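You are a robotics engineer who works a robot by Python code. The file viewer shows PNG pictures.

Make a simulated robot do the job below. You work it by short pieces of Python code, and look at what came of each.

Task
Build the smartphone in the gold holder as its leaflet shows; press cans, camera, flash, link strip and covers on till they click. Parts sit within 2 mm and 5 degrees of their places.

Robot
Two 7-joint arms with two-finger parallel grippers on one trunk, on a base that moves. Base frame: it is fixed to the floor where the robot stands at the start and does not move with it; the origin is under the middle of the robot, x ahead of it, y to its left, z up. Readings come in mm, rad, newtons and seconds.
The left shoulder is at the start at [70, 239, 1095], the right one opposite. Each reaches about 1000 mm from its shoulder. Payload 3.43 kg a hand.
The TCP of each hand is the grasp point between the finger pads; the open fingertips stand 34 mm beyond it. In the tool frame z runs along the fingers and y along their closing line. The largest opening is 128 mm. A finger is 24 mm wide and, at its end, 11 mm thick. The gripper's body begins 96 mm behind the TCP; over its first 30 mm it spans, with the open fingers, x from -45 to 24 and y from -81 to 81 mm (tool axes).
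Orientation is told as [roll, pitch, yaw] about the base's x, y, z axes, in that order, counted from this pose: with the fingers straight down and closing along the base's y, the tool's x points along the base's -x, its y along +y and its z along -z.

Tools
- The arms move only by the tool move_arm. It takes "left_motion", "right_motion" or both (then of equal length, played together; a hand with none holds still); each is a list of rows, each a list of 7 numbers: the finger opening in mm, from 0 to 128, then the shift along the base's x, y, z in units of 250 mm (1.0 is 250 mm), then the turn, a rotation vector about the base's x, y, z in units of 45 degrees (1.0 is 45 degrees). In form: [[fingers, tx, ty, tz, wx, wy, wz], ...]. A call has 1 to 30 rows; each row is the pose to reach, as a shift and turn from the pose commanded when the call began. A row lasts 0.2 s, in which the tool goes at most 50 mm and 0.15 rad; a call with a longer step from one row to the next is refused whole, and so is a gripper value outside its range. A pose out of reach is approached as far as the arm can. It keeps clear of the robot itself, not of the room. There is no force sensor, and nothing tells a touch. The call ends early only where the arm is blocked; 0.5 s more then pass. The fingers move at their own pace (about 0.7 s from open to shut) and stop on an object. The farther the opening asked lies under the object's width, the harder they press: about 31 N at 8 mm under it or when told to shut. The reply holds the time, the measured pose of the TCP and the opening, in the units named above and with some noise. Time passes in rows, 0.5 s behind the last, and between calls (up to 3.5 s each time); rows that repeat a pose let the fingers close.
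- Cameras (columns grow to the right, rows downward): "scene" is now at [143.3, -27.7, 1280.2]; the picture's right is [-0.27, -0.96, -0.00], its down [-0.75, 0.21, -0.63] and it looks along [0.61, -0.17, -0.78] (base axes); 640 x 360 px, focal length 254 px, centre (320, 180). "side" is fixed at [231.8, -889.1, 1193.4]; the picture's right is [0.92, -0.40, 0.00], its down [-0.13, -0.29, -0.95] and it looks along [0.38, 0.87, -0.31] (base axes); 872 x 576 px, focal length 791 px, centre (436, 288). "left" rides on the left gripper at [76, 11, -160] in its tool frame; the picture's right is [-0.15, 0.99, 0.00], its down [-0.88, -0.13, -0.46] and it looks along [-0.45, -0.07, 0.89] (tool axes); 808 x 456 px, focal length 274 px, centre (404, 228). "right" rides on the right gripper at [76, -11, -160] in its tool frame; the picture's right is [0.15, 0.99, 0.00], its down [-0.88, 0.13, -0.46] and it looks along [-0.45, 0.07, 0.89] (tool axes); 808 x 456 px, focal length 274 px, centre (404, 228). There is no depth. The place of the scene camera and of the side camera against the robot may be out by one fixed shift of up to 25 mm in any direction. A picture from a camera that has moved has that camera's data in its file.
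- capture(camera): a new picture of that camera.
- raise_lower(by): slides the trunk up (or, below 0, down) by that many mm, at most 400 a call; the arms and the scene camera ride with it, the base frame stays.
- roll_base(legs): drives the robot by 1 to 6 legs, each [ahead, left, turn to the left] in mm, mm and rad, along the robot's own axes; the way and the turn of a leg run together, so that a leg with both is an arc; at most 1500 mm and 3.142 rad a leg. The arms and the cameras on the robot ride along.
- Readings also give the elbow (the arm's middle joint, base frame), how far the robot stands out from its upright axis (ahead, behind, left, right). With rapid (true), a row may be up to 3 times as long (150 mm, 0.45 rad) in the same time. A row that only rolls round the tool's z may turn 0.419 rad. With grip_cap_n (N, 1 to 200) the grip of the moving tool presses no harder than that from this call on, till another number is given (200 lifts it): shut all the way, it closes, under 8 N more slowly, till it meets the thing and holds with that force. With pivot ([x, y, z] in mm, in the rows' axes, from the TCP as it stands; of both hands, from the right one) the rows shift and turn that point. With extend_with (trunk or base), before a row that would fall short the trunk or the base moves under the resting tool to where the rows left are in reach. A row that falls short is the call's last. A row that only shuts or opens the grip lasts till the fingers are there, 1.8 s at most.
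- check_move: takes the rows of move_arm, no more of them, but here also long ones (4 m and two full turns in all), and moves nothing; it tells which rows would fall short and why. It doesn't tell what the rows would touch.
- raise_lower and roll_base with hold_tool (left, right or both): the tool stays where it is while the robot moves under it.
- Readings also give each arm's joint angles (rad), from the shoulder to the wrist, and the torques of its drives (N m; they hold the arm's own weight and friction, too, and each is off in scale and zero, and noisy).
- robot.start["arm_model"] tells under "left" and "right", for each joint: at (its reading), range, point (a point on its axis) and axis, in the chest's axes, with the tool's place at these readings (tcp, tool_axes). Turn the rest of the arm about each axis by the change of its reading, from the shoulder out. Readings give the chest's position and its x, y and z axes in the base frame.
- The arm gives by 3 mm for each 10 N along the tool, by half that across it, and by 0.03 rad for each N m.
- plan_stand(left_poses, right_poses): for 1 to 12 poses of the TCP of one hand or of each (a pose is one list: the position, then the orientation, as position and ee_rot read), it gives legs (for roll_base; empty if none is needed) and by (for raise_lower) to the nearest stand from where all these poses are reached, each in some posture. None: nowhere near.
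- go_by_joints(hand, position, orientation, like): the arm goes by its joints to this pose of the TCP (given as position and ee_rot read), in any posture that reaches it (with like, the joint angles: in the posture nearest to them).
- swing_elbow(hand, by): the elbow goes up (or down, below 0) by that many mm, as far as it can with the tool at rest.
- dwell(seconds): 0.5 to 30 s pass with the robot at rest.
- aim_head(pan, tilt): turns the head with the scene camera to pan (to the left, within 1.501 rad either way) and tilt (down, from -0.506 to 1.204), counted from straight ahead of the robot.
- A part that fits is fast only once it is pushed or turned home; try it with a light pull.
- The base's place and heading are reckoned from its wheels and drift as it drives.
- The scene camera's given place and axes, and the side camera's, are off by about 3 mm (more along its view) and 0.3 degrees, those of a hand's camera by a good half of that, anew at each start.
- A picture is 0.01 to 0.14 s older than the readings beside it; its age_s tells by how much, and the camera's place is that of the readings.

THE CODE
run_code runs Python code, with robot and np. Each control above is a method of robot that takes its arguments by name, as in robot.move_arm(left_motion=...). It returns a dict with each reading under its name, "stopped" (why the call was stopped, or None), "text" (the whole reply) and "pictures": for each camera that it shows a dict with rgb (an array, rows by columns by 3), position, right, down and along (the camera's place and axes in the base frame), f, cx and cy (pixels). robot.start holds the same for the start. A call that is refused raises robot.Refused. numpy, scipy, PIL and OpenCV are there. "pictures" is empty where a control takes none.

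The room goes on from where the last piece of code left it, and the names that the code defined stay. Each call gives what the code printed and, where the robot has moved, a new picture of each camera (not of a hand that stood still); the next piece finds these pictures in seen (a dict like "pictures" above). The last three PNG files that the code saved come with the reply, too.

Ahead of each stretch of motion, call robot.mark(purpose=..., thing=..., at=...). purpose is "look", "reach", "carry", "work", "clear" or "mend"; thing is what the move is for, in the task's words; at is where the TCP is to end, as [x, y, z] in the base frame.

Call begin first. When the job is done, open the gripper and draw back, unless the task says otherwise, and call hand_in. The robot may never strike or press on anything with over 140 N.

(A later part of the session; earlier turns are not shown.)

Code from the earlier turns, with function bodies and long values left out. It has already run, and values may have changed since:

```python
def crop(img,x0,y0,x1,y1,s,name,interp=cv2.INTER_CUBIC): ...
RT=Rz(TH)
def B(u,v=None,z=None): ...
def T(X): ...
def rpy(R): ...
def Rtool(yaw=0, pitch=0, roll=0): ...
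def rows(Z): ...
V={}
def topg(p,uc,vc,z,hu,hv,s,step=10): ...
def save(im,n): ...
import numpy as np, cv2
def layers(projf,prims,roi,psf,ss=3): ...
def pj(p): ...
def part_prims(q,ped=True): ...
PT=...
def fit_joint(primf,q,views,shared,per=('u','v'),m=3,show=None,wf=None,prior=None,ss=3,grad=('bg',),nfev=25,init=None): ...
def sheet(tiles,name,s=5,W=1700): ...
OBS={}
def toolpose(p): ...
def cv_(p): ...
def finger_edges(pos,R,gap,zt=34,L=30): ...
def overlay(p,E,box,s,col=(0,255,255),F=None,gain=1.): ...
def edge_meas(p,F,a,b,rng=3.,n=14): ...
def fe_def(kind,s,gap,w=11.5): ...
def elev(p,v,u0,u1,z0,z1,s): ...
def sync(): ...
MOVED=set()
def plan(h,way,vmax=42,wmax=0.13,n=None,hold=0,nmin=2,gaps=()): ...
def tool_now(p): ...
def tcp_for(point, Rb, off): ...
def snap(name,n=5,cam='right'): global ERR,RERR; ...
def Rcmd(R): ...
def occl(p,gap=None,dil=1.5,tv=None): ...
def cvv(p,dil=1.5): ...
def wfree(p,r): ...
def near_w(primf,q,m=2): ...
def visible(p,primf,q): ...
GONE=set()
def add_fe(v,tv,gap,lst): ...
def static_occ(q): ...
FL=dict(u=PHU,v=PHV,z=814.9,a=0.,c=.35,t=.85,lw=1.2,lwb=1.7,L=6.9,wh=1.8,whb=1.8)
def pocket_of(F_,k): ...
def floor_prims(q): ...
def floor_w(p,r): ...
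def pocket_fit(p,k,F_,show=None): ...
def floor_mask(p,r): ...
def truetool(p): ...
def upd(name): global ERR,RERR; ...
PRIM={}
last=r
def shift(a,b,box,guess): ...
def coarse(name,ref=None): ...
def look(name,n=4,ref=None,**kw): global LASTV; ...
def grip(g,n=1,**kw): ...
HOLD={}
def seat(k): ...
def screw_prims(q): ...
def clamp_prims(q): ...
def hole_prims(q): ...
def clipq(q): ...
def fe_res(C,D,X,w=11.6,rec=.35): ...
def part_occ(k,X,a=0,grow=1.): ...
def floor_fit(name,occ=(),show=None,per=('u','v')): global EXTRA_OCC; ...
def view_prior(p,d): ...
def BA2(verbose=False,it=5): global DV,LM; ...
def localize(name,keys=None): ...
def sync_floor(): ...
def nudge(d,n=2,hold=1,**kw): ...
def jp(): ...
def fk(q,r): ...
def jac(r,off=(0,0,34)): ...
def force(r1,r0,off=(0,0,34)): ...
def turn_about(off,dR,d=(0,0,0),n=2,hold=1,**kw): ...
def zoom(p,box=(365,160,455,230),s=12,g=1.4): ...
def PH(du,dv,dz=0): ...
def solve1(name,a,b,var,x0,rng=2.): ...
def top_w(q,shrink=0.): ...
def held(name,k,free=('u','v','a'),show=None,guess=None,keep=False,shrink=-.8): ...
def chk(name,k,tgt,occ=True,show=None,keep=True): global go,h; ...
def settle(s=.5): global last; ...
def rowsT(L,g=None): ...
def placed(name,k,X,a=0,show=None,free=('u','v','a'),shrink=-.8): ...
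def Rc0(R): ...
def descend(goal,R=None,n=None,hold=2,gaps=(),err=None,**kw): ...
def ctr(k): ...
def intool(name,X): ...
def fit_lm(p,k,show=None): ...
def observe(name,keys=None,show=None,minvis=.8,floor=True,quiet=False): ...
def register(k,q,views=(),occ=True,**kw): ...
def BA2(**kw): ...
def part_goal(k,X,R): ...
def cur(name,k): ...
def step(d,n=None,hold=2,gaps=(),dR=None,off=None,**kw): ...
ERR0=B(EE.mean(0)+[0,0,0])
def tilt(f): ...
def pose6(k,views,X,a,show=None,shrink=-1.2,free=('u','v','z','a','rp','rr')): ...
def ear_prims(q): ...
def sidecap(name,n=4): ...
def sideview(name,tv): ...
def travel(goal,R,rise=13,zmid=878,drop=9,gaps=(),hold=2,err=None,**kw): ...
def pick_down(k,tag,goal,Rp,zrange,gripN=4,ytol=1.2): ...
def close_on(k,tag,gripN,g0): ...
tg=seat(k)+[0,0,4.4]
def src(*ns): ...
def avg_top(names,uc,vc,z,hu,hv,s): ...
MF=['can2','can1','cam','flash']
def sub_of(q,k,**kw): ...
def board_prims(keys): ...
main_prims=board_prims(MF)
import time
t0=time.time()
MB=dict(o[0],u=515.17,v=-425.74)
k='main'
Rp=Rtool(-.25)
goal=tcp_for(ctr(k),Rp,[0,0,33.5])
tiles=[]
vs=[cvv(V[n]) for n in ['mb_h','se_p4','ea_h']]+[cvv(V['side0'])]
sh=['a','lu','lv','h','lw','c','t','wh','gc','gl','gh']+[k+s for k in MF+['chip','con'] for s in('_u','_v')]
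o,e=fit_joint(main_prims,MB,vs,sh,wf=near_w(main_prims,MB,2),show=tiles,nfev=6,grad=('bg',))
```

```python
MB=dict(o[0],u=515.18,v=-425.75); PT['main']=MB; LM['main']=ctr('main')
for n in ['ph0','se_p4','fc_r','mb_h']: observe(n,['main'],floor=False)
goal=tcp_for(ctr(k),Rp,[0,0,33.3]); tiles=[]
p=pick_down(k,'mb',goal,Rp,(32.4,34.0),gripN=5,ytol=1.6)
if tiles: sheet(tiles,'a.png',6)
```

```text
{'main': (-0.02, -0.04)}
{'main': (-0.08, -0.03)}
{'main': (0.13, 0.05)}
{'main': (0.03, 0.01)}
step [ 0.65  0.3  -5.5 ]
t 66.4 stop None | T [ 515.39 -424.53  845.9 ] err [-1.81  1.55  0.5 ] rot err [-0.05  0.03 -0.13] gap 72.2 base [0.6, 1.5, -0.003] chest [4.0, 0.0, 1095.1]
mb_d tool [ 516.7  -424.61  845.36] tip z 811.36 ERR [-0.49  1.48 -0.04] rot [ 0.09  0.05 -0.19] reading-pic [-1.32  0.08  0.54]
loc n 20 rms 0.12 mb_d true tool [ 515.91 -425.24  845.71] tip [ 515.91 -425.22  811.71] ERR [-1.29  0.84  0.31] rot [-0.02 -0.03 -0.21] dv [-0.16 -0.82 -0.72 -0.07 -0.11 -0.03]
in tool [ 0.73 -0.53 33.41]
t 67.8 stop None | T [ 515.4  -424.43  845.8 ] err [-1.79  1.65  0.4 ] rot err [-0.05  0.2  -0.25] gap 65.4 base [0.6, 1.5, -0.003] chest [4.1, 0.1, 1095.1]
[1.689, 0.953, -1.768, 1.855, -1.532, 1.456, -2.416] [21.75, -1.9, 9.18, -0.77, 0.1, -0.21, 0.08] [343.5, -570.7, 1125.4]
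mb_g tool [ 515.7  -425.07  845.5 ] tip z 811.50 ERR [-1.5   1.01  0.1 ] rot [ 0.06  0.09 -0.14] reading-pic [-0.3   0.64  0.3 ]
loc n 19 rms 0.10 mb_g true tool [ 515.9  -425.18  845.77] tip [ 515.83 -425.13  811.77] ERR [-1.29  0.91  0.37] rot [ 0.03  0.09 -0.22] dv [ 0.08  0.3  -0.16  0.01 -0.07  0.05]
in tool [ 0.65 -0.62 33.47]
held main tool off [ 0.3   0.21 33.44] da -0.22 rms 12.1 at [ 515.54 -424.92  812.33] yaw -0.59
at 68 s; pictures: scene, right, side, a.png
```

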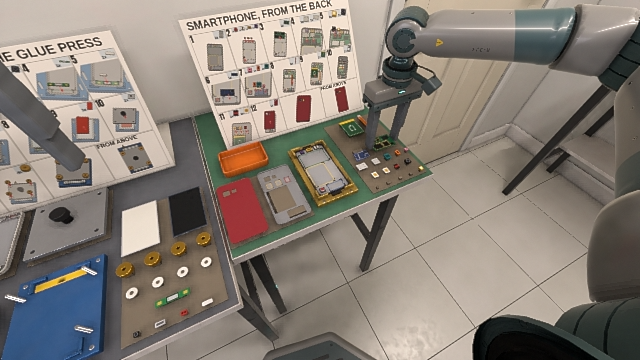

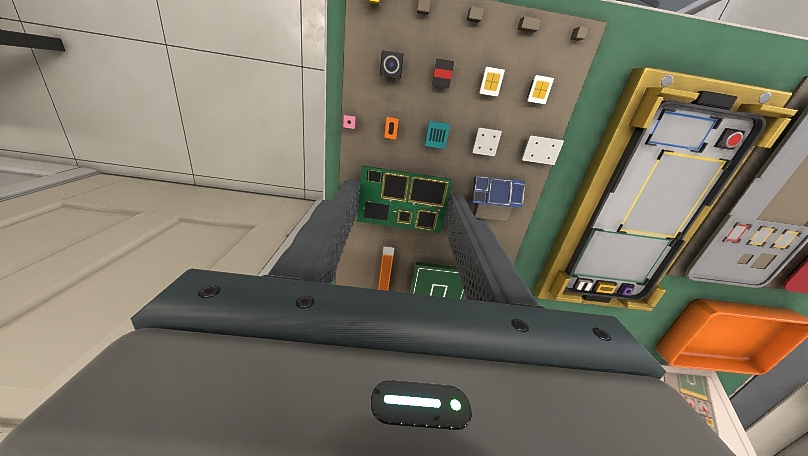

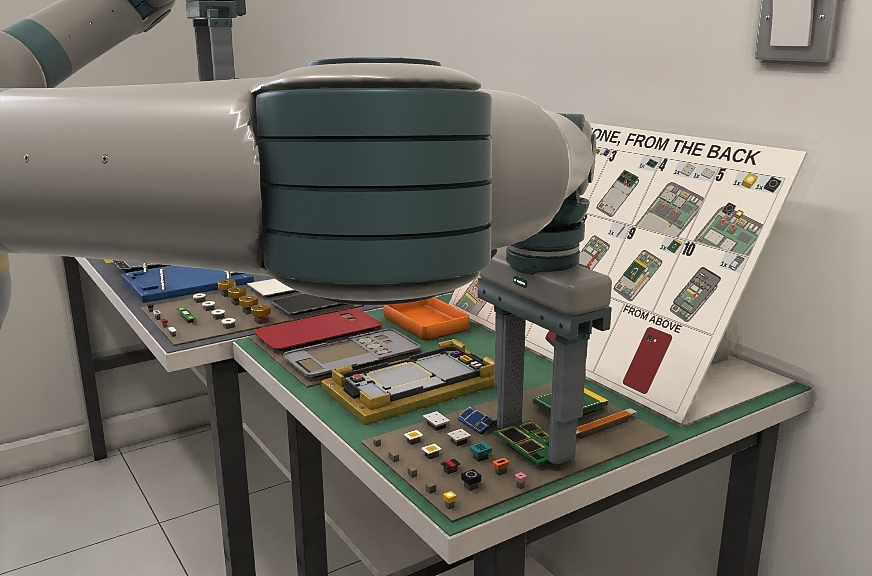

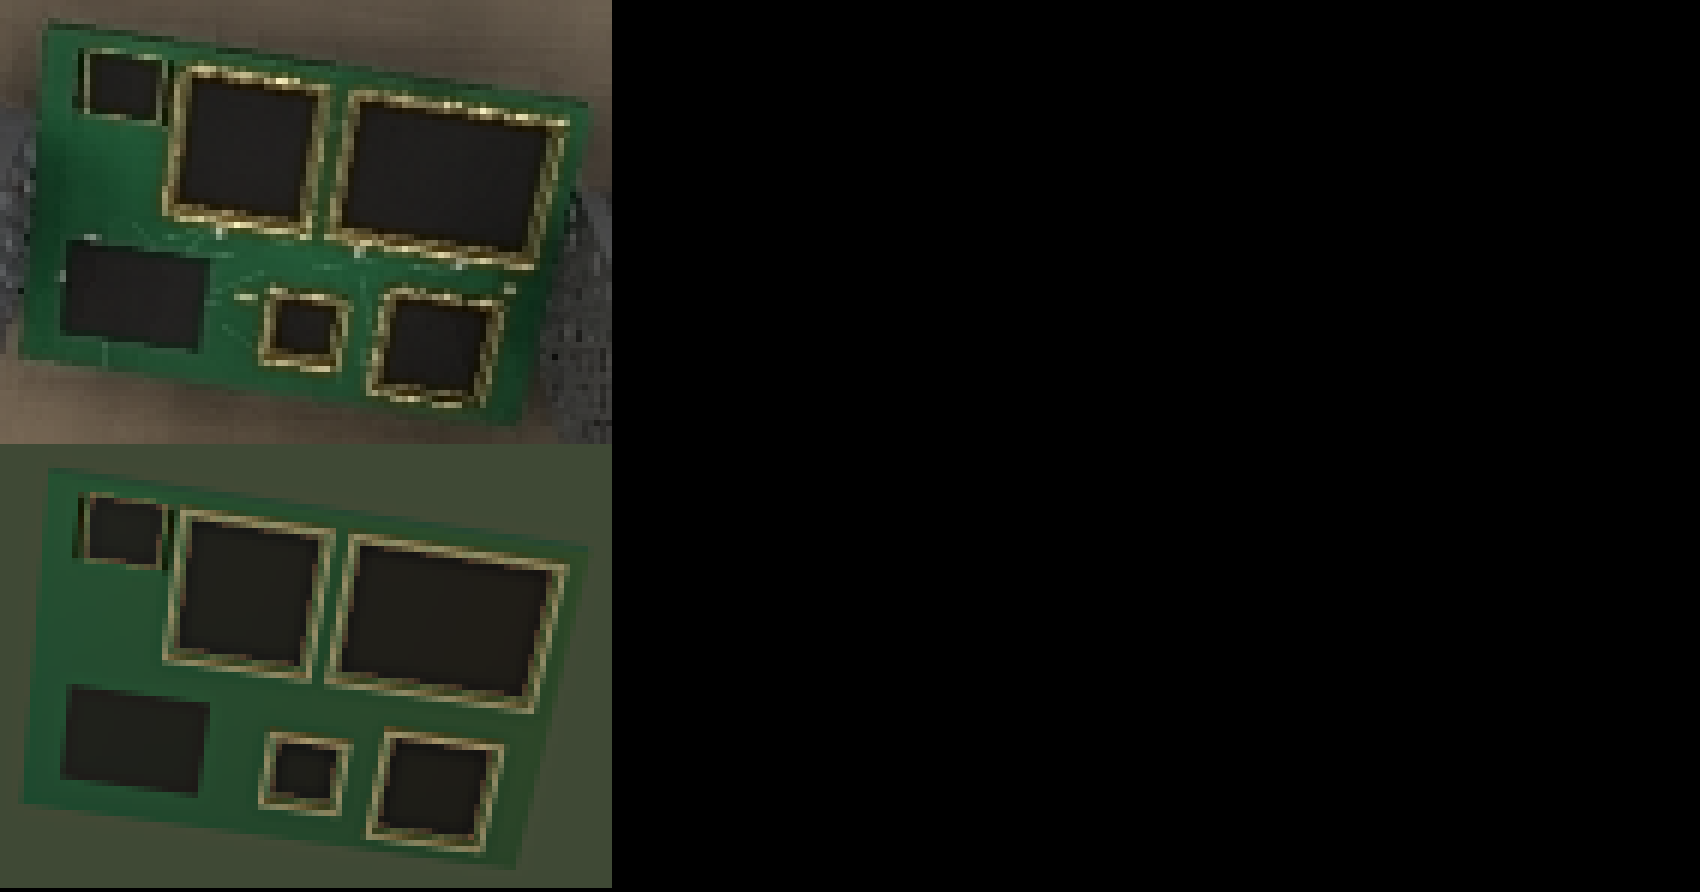

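```python
tg=seat('main')+[0,0,2.9]; Rp=Rtool(FL['a']-HOLD[k]['da']); goal=part_goal(k,tg,Rp)
robot.mark(purpose='carry',thing='main board',at=(goal+[0,0,4]).tolist())
travel(goal+[0,0,8.5],Rp); tiles=[]; LASTV='fc_r'; GONE.add('p_main'); p=chk('mb_p1',k,tg,show=tiles); jp(); REF=last; sheet(tiles,'a.png',5)
```

```text
rows 11
t 70.3 stop None | T [ 539.99 -237.58  858.6 ] err [-1.17  2.38  1.27] rot err [0.15 0.11 0.18] gap 65.4 base [0.6, 1.5, -0.003] chest [4.5, -0.3, 1094.5]
mb_p1 tool [ 539.15 -237.06  859.39] tip z 825.39 ERR [-2.01  2.91  2.07] rot [0.2  0.08 0.13] reading-pic [ 0.84 -0.52 -0.79]
drop ear@ [ 0.65 -0.2 ]
loc n 13 rms 0.05 mb_p1 true tool [ 540.07 -238.44  858.79] tip [ 540.05 -238.3   824.79] ERR [-1.09  1.52  1.46] rot [0.16 0.04 0.14] dv [-1.38  0.27  0.85 -0.03 -0.04 -0.03]
held main tool off [ 0.28  0.2  33.44] da -0.27 rms 13.0 at [ 539.75 -238.1   825.35] yaw -0.14
floor offset [-0.    0.04  0.  ] da 0.00 rms 7.9
to go [-0.26 -0.97 -9.06]
[1.702, 0.595, -1.745, 1.883, -1.499, 1.438, -2.042] [24.53, 0.16, 9.0, -1.2, -0.03, -0.19, 0.04] [437.3, -453.4, 1137.5]
at 70 s; pictures: scene, right, side
```

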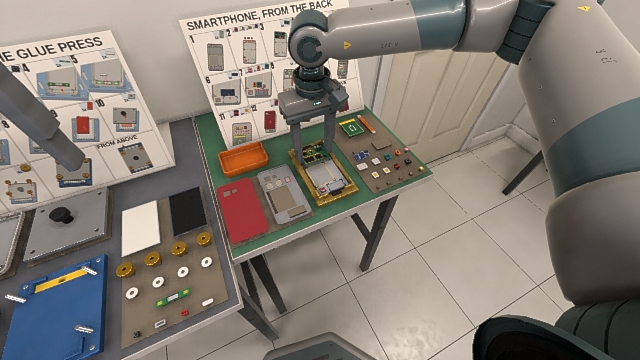

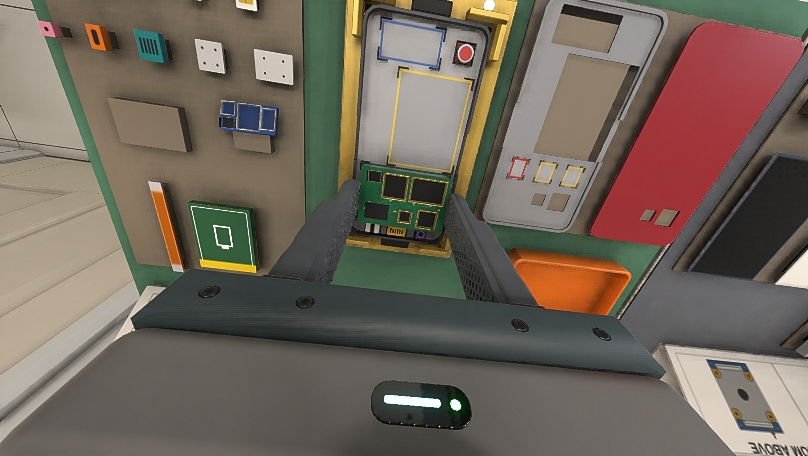

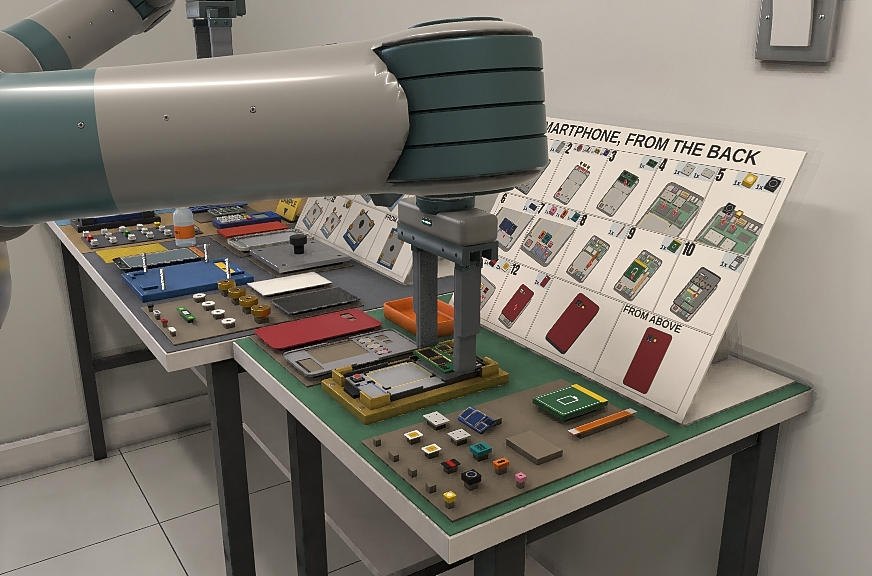

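```python
step([0.0,-0.45,-3.0],n=2); p=chk('mb_p2',k,tg); print('tip-floor %.2f'%(T(truetool(p)[0])[2]-34-FL['z']))
```

```text
step [ 0.   -0.45 -3.  ]
t 71.2 stop None | T [ 540.29 -239.36  855.3 ] err [-0.87  1.06  0.97] rot err [0.09 0.11 0.18] gap 65.4 base [0.6, 1.5, -0.003] chest [4.5, -0.3, 1094.5]
mb_p2 tool [ 539.54 -238.99  855.13] tip z 821.13 ERR [-1.62  1.42  0.81] rot [0.21 0.12 0.04] reading-pic [ 0.75 -0.37  0.17]
drop ear@ [ 0.63 -0.17]
loc n 13 rms 0.06 mb_p2 true tool [ 540.5  -238.86  855.04] tip [ 540.46 -238.72  821.04] ERR [-0.66  1.56  0.72] rot [0.15 0.05 0.13] dv [ 0.04  0.64  0.52 -0.06 -0.01 -0.11]
held main tool off [ 0.26  0.2  33.44] da -0.28 rms 13.0 at [ 540.17 -238.51  821.6 ] yaw -0.15
floor offset [0.01 0.03 0.  ] da 0.00 rms 7.8
to go [-0.67 -0.57 -5.32]
tip-floor 7.65
at 71 s; pictures: scene, right, side
```

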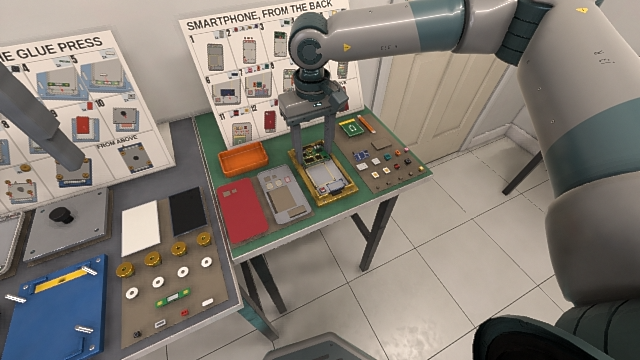

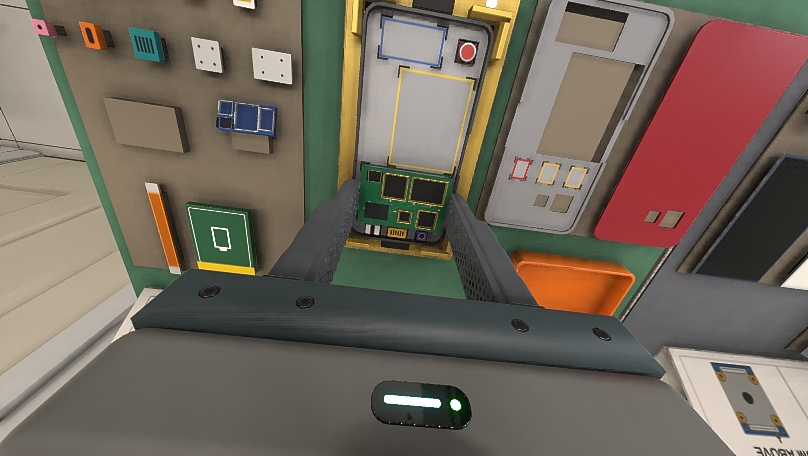

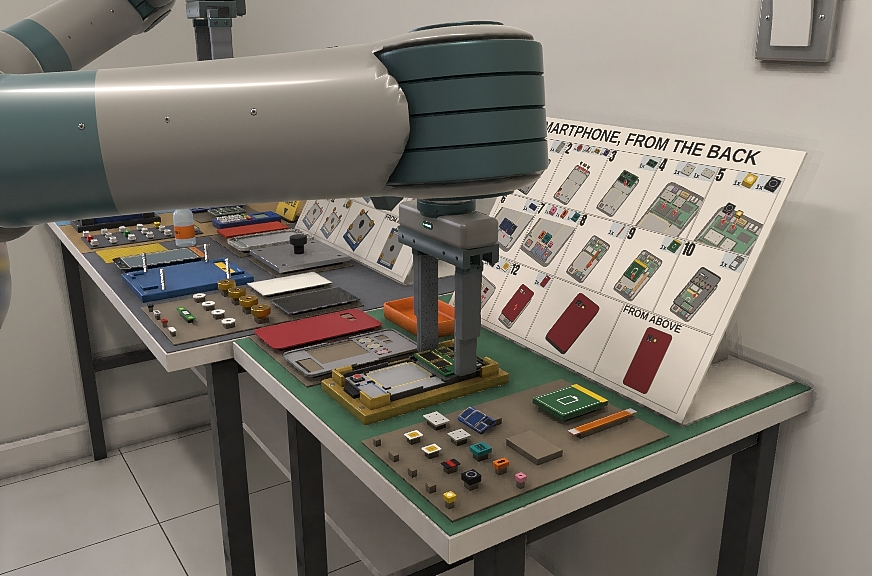

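```python
step([-0.6,-0.55,-1.2],n=1); p=chk('mb_p3',k,tg); print('tip-floor %.2f'%(T(truetool(p)[0])[2]-34-FL['z'])); print(force(last,REF)[0].round(1))
```

```text
step [-0.6  -0.55 -1.2 ]
t 71.8 stop None | T [ 538.91 -239.72  854.1 ] err [-1.65  1.24  0.97] rot err [0.15 0.11 0.18] gap 65.4 base [0.6, 1.5, -0.003] chest [4.5, -0.4, 1094.5]
mb_p3 tool [ 539.4  -239.24  853.88] tip z 819.88 ERR [-1.16  1.72  0.76] rot [0.15 0.07 0.15] reading-pic [-0.49 -0.48  0.22]
drop ear@ [ 0.64 -0.11]
loc n 13 rms 0.07 mb_p3 true tool [ 539.69 -239.99  853.98] tip [ 539.67 -239.86  819.98] ERR [-0.87  0.97  0.85] rot [0.15 0.03 0.15] dv [-0.76  0.06 -0.01 -0.04 -0.01 -0.  ]
held main tool off [ 0.29  0.2  33.44] da -0.26 rms 12.3 at [ 539.37 -239.65  820.54] yaw -0.13
floor offset [0.01 0.03 0.  ] da 0.00 rms 7.5
to go [ 0.12  0.57 -4.25]
tip-floor 6.59
[-0.2  0.2  0.2]
at 72 s; pictures: scene, side
```

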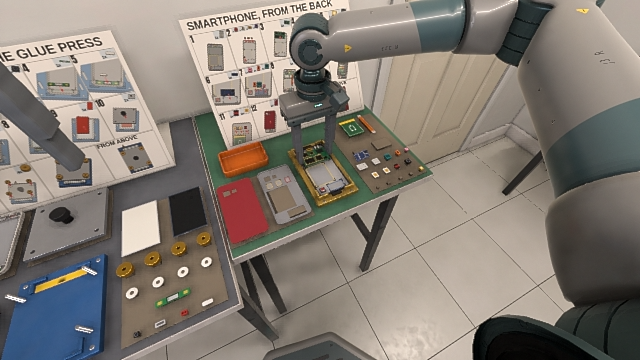

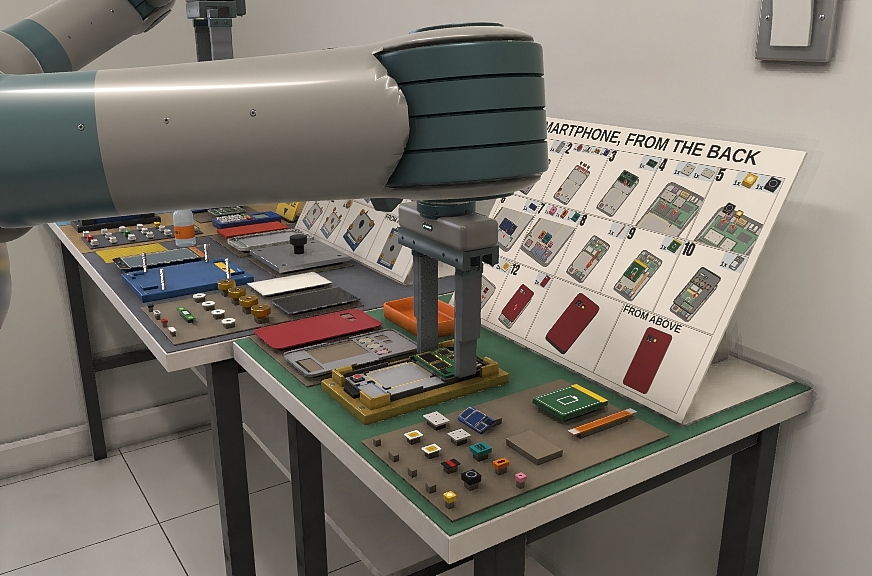

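```python
step([0.1,0.55,-0.2],n=1); p=chk('mb_p4',k,tg); print('tip-floor %.2f'%(T(truetool(p)[0])[2]-34-FL['z'])); print(force(last,REF)[0].round(1))
```

```text
step [ 0.1   0.55 -0.2 ]
t 72.5 stop None | T [ 539.55 -239.53  853.7 ] err [-1.11  0.88  0.77] rot err [0.15 0.11 0.18] gap 65.4 base [0.6, 1.5, -0.003] chest [4.5, -0.3, 1094.5]
mb_p4 tool [ 539.45 -239.39  854.08] tip z 820.08 ERR [-1.21  1.02  1.16] rot [0.1  0.22 0.05] reading-pic [ 0.1  -0.14 -0.38]
drop ear@ [ 0.64 -0.11]
loc n 13 rms 0.06 mb_p4 true tool [ 539.85 -239.14  853.96] tip [ 539.78 -239.    819.96] ERR [-0.81  1.27  1.03] rot [0.16 0.13 0.14] dv [-0.05  0.03  0.3  -0.1   0.08 -0.06]
held main tool off [ 0.28  0.2  33.44] da -0.27 rms 12.5 at [ 539.48 -238.8   820.52] yaw -0.14
floor offset [0.01 0.04 0.  ] da 0.00 rms 7.8
to go [ 0.01 -0.28 -4.23]
tip-floor 6.57
[-0.   0.4  0.5]
at 73 s; pictures: scene, side
```

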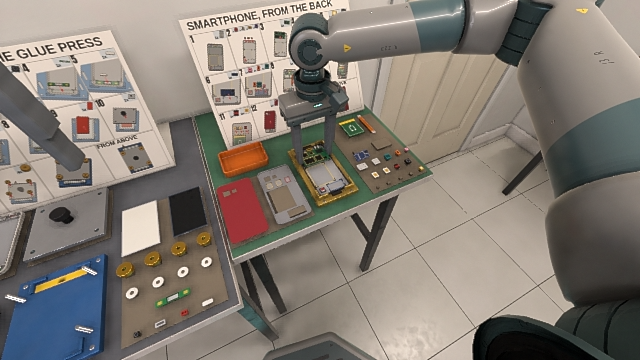

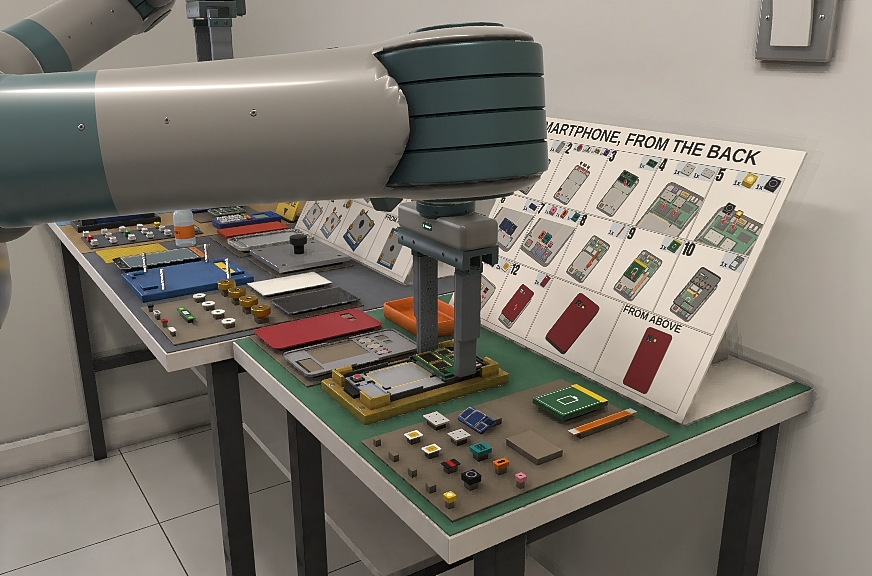

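```python
robot.mark(purpose='clear',thing='main board',at=B(np.array([539.8,-239.1,854.])).tolist())
grip(70,1); p=look('mb_r'); sidecap('side11'); tiles=[]; q=placed('mb_r',k,tg,FL['a'],show=tiles); q6=pose6(k,['mb_r'],tg,FL['a'],show=tiles)
sheet(tiles+[zoom(p,(345,150,465,250),1)],'a.png',5); crop(V['side11']['rgb'],400,335,500,400,12,'b.png')
```

```text
t 73.6 stop None | T [ 539.34 -238.99  854.  ] err [-1.32  1.42  1.07] rot err [0.09 0.11 0.18] gap 70.9 base [0.6, 1.5, -0.003] chest [4.5, -0.3, 1094.5]
mb_r tool [ 539.24 -238.12  854.8 ] tip z 820.80 ERR [-1.42  2.29  1.87] rot [0.13 0.14 0.13] reading-pic [ 0.1  -0.87 -0.8 ]
drop ear@ [ 0.63 -0.1 ]
loc n 13 rms 0.06 mb_r true tool [ 539.57 -238.55  854.31] tip [ 539.51 -238.46  820.31] ERR [-1.09  1.86  1.39] rot [0.08 0.11 0.12] dv [-0.31 -0.05  0.55 -0.02 -0.05 -0.01]
placed main off seat [0.18 0.38 0.  ] yaw 0.28 rms 11.5
main off [ 0.25  0.39 -0.18] yaw 0.3 pitch -0.5 roll 0.1 rms 11.5
at 74 s; pictures: scene, right, side, a.png, b.png
```

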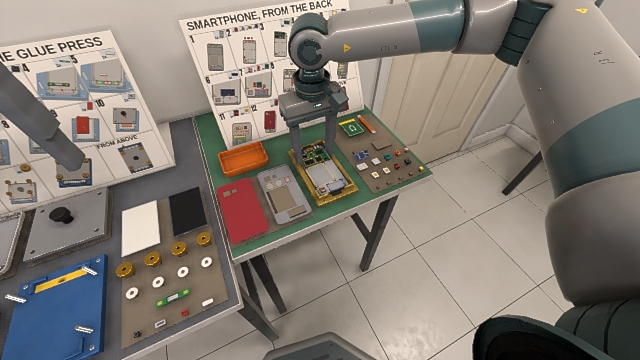

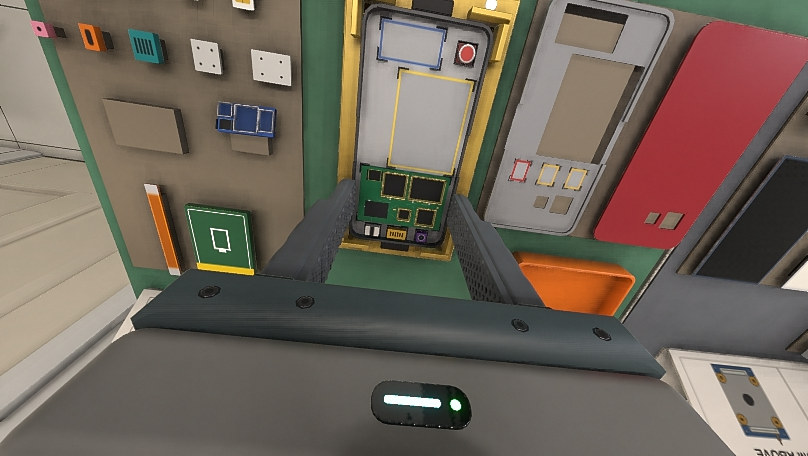

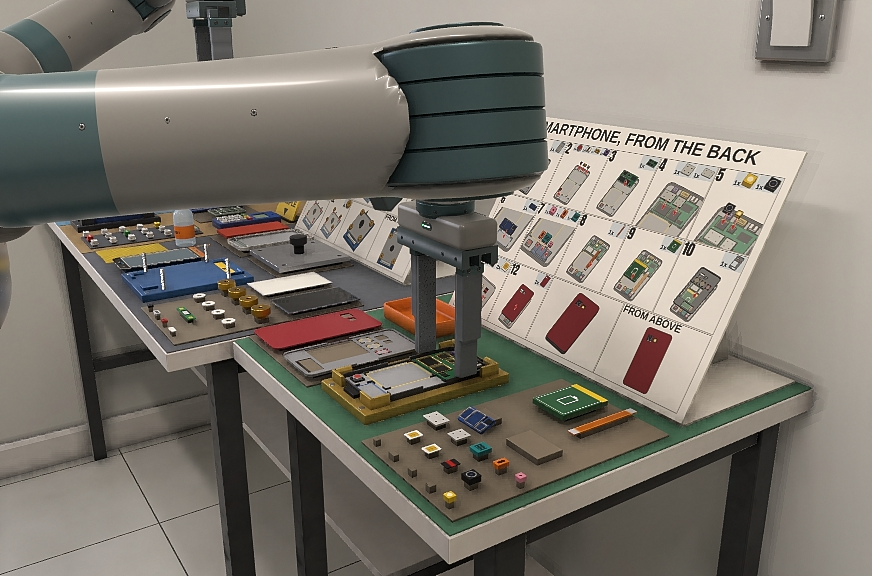

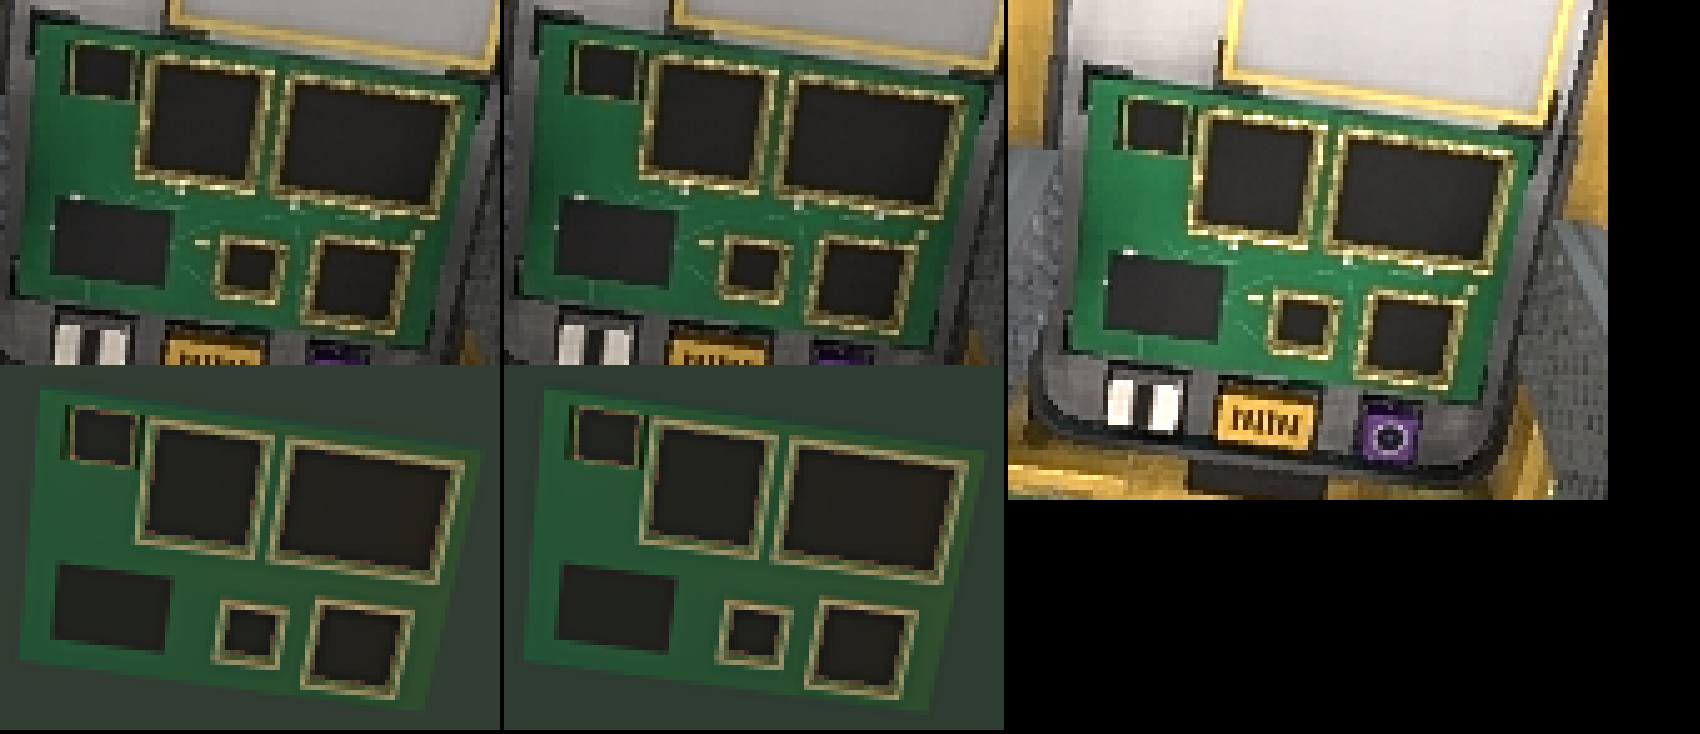

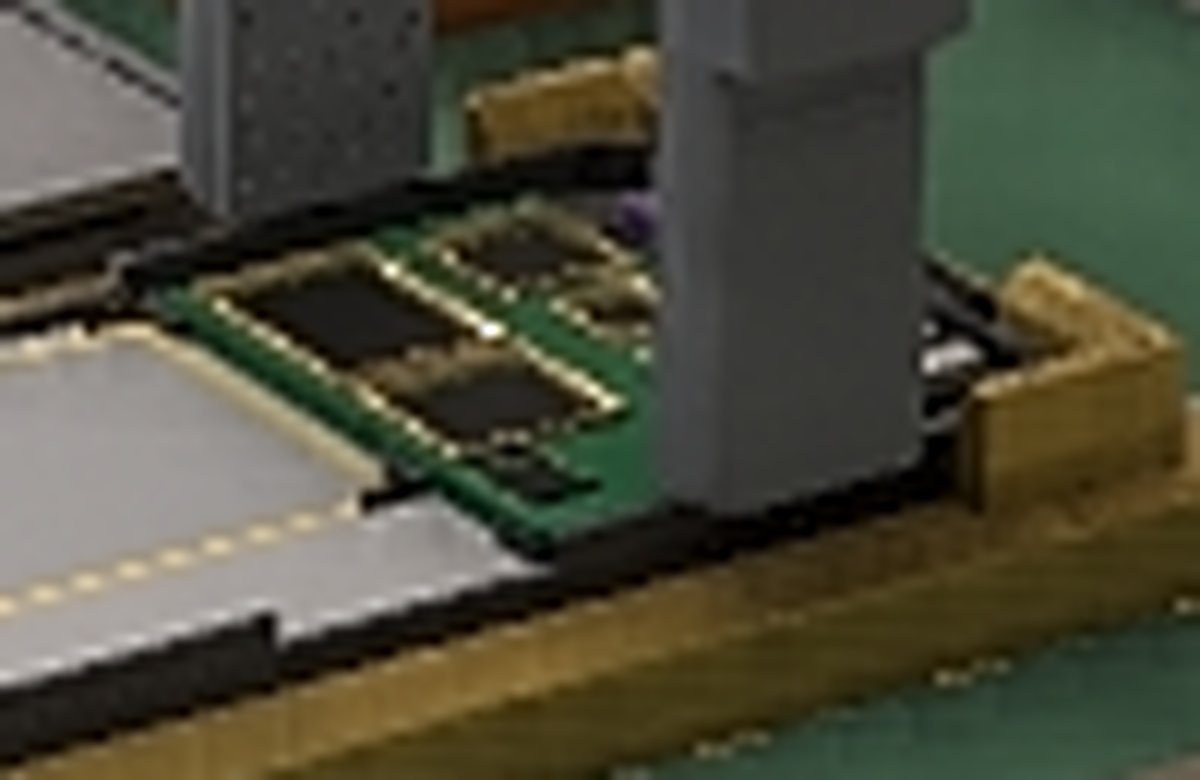

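```python
q6=pose6('main',['mb_r'],tg,FL['a'],free=('u','v','z','a'))
register('main',q,[],minvis=.35)
for kk in ['ear','sensor','fcam']:
    q_=PT[kk+'@']; qq=pose6(kk,['mb_r','mb_h','side10'],seat(kk)+[0,0,q_['h']],q_['a'],free=('u','v','a'))
    PT[kk+'@'].update(u=qq['u'],v=qq['v'],a=qq['a']); LM[kk+'@']=ctr(kk+'@'); OBS[kk+'@']={}
HELD=None
def held_occ(p,grow=3.):
    if HELD is None or 'off' not in HOLD.get(HELD,{}) or p['cam']!='right': return []
    pos,R=toolpose(p); H=HOLD[HELD]; X=T(pos+R@H['off']); return part_occ(HELD,X,np.degrees(rpy(RT.T@R)[2])+H['da'],grow)
def occ_w(prims,p,r,dil=1):
    if not prims: return 1.
    _,M=layers(pj(p),[('a',x[1]) for x in prims],r,(0.3,0,1),2); return 1.-cv2.dilate((M[1]>.2).astype(np.uint8),np.ones((2*dil+1,2*dil+1),np.uint8))
def fit_lm(p,k,show=None,per=('u','v')):
    q=PT[k]; f=PRIM.get(k,part_prims); oc=list(q.get('mask',[]))+held_occ(p)
    w0=top_w(q,q.get('shrink',-.6)) if q.get('placed') else near_w(f,q,2)
    wf=lambda pp,r: w0(pp,r)*occ_w(oc,pp,r)
    if q.get('placed'): o,e=fit_joint(f,q,[p],[],per=per,wf=wf,grad=('d1','body'),m=3,nfev=8,show=show)
    else: o,e=fit_joint(f,q,[p],[],per=per,wf=wf,m=3,nfev=8,show=show)
    return o[0]
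for n in ['mb_r','mb_h','mb_g','mb_p4','mb_p1']: observe(n,['ear@','sensor@','fcam@']+(['main@'] if n=='mb_r' else []),floor=False)
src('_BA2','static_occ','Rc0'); print(ERR0, T(ERR0))
print({kk:(ctr(kk).round(2),round(PT[kk]['a'],2),PT[kk]['lu'],PT[kk]['lv'],PT[kk]['h']) for kk in ['can1','can2','flash','cam']})
```

```text
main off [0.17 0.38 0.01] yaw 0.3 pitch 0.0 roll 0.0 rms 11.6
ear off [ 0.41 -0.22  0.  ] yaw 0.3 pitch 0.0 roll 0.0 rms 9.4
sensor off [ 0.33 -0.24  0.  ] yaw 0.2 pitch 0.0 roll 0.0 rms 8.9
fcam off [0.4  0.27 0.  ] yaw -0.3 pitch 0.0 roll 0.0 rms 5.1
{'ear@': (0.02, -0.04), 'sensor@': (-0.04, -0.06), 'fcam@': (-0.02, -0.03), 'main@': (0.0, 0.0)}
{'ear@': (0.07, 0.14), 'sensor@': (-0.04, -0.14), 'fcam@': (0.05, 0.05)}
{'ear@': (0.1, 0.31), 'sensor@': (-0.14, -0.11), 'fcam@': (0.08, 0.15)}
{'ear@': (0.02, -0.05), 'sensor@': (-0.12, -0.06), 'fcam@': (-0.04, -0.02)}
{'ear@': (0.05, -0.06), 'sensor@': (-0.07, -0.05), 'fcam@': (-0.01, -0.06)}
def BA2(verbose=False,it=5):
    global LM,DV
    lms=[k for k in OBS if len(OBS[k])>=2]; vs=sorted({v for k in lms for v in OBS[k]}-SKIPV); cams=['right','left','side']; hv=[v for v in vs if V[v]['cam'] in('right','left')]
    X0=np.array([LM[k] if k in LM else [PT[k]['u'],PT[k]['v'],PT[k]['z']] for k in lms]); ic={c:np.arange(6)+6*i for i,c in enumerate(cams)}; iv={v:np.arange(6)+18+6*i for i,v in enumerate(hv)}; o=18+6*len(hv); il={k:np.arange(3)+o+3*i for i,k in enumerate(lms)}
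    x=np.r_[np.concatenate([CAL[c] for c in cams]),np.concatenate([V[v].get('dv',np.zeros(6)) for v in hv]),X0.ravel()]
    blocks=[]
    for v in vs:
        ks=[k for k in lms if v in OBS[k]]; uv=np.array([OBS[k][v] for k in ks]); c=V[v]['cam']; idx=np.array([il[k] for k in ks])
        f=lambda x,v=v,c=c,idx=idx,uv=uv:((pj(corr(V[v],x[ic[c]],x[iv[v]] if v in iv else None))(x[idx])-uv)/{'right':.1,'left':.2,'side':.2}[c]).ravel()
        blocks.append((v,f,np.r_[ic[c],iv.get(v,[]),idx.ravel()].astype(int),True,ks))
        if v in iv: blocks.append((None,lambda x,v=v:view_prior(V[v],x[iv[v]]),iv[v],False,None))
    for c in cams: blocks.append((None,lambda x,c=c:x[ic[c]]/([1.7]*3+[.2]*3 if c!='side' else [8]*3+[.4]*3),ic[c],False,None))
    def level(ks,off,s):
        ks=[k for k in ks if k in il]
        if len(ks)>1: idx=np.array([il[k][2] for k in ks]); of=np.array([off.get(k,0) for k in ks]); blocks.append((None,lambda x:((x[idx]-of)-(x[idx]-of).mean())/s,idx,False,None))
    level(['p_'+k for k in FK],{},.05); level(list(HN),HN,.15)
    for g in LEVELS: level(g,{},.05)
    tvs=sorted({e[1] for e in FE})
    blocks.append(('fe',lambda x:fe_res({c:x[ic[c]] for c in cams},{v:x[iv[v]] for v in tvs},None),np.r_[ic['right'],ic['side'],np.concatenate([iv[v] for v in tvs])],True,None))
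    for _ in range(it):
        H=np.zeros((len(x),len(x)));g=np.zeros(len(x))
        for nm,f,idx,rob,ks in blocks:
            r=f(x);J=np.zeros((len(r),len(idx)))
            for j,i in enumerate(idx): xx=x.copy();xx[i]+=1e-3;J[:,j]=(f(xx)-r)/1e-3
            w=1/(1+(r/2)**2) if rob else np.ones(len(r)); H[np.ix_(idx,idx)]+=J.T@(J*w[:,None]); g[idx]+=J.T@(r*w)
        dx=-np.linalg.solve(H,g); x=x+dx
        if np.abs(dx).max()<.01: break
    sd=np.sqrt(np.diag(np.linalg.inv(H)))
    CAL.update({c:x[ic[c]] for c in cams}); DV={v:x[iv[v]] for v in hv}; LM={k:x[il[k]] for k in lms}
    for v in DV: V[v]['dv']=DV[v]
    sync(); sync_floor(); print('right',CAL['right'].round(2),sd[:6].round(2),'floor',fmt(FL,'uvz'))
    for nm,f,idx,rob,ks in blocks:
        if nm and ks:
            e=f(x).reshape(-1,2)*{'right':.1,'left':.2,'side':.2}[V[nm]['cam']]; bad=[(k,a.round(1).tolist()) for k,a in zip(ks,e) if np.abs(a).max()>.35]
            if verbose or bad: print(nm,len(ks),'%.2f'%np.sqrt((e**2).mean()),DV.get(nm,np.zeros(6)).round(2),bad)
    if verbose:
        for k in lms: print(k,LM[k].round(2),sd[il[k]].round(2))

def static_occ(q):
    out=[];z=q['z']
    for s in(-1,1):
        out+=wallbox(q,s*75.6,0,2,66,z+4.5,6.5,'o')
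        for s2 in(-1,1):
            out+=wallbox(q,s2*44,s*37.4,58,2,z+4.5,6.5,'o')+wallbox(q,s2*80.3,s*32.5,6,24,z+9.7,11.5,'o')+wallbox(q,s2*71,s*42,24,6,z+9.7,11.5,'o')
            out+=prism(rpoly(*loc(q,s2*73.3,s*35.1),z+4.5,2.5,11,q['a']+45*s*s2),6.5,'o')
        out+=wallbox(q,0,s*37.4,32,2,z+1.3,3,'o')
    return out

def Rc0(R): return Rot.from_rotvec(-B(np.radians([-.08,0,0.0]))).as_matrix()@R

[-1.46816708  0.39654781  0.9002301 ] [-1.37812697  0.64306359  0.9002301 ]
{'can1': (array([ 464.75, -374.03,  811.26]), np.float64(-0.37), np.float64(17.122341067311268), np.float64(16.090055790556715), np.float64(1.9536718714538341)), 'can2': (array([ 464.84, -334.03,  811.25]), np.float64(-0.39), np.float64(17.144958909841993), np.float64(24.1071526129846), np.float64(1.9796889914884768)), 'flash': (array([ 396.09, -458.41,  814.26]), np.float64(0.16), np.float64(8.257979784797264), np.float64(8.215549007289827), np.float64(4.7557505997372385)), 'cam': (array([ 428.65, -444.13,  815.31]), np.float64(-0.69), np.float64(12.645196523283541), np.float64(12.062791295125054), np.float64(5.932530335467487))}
at 74 s; pictures: none, as the robot has not moved
```

```python
k='can1'; Rp=Rtool(-90.3); goal=tcp_for(ctr(k),Rp,[0,0,33.6])
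robot.mark(purpose='reach',thing='small shield can',at=goal.tolist())
travel(goal+[0,0,5.5],Rp,gaps=[(4,22)]); p=look('c1_h',ref='mb_r'); print('in tool',intool('c1_h',ctr(k)).round(2)); jp(); sidecap('side12')
tiles=[]; q6=pose6('main',['mb_r','c1_h','side12'],tg,FL['a'],show=tiles); sheet(tiles,'a.png',5)
```

```text
rows 25
t 78.7 stop None | T [ 464.3  -372.88  850.  ] err [-1.82  1.8   0.54] rot err [-0.19  0.11  0.13] gap 21.6 base [0.6, 1.5, -0.003] chest [3.5, 1.5, 1092.6]
c1_h tool [ 464.8  -373.56  850.68] tip z 816.68 ERR [-1.32  1.11  1.22] rot [-0.13  0.12  0.21] reading-pic [-0.5   0.68 -0.68]
loc n 6 rms 0.03 c1_h true tool [ 464.75 -373.09  850.05] tip [ 464.7  -373.09  816.05] ERR [-1.37  1.59  0.6 ] rot [-0.07  0.09  0.19] dv [-0.06 -0.55  0.34  0.05  0.03  0.03]
in tool [-0.95  0.06 38.8 ]
[1.763, 0.953, -1.84, 2.077, -1.527, 1.422, -0.637] [19.79, -2.36, 8.82, -0.69, 0.03, -0.37, 0.04] [340.3, -570.9, 1136.3]
main off [0.14 0.42 0.25] yaw 0.3 pitch -0.2 roll -0.3 rms 10.3
at 79 s; pictures: scene, right, side, a.png
```

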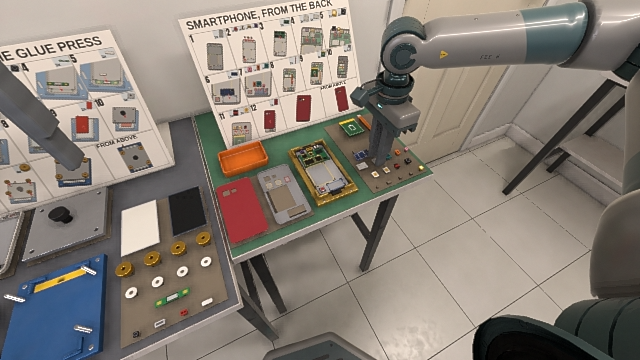

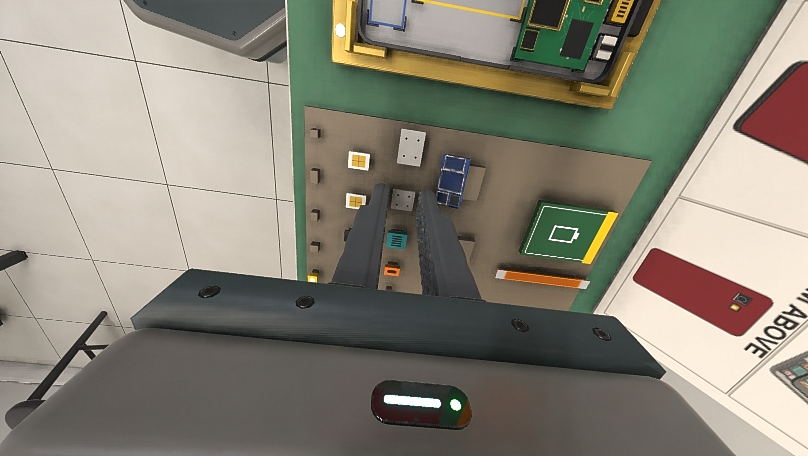

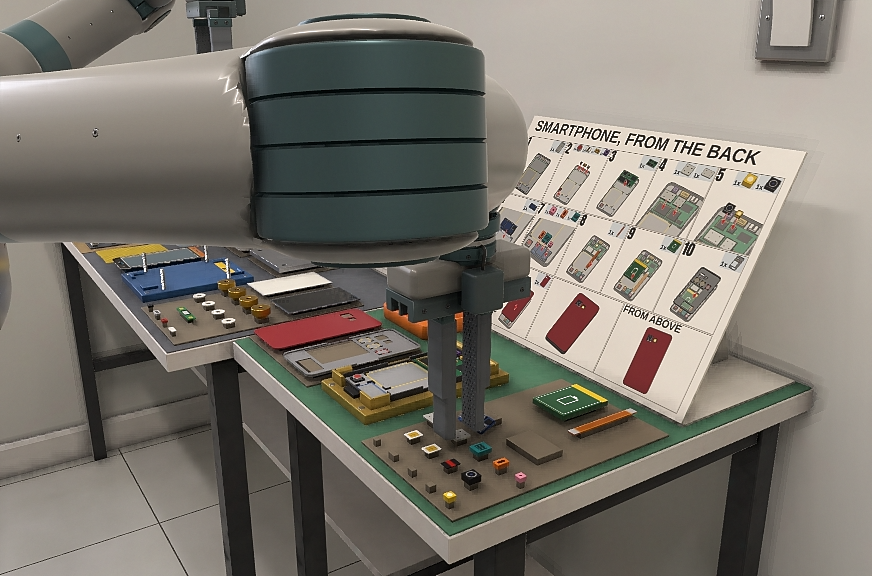

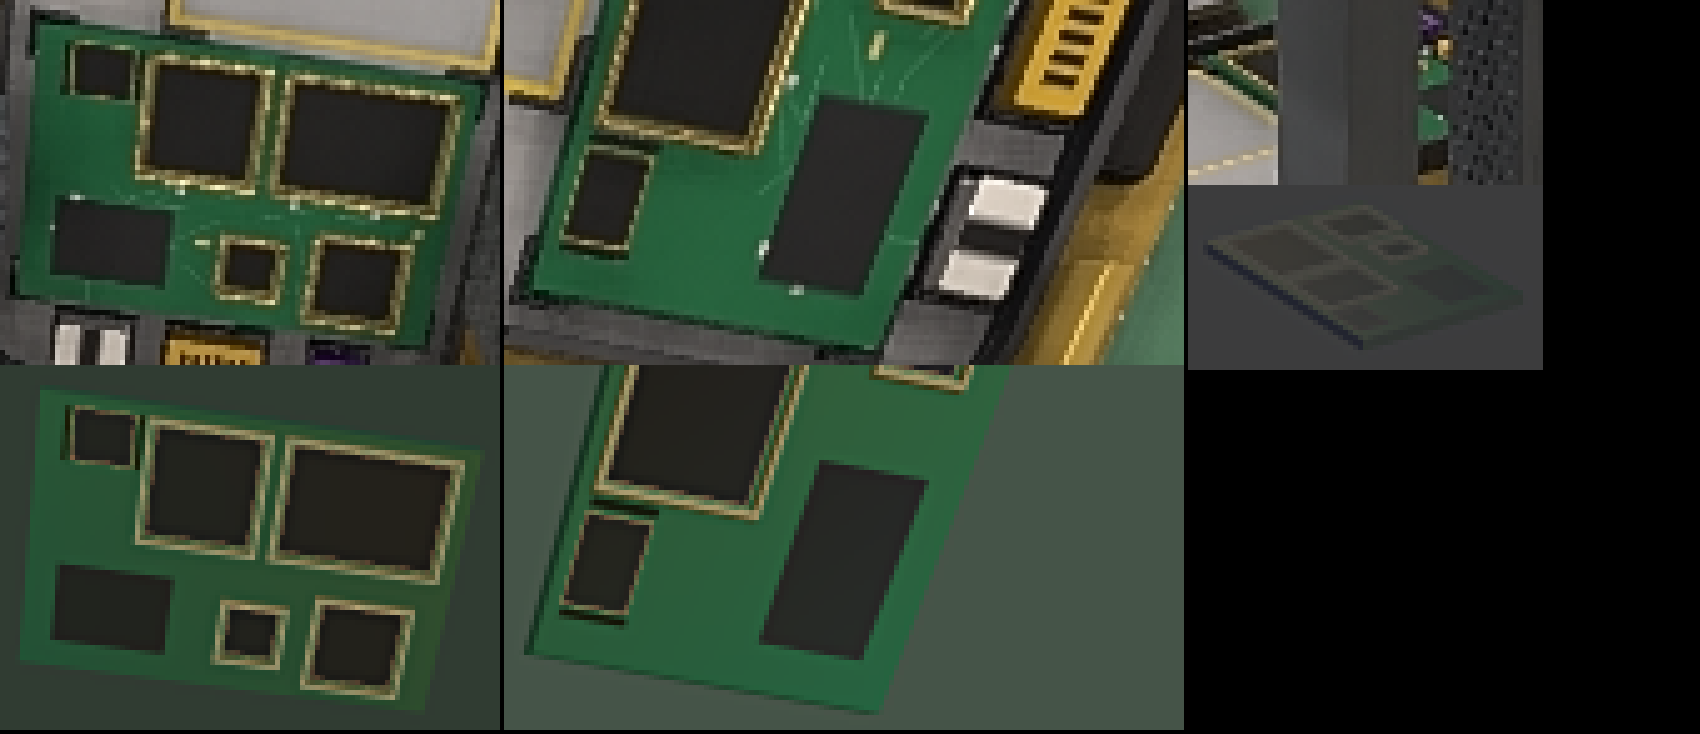

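```python
ims=[topg(cvv(V[n]),600,-398,812.,46,46,9) for n in ['mb_p2','c1_h','ea_h','se_p4']]
save(np.vstack([np.hstack(ims[:2]),np.hstack(ims[2:])]),'a.png')
crop(V['side11']['rgb'],525,375,645,445,14,'b.png')
```

```text
at 79 s; pictures: a.png, b.png
```

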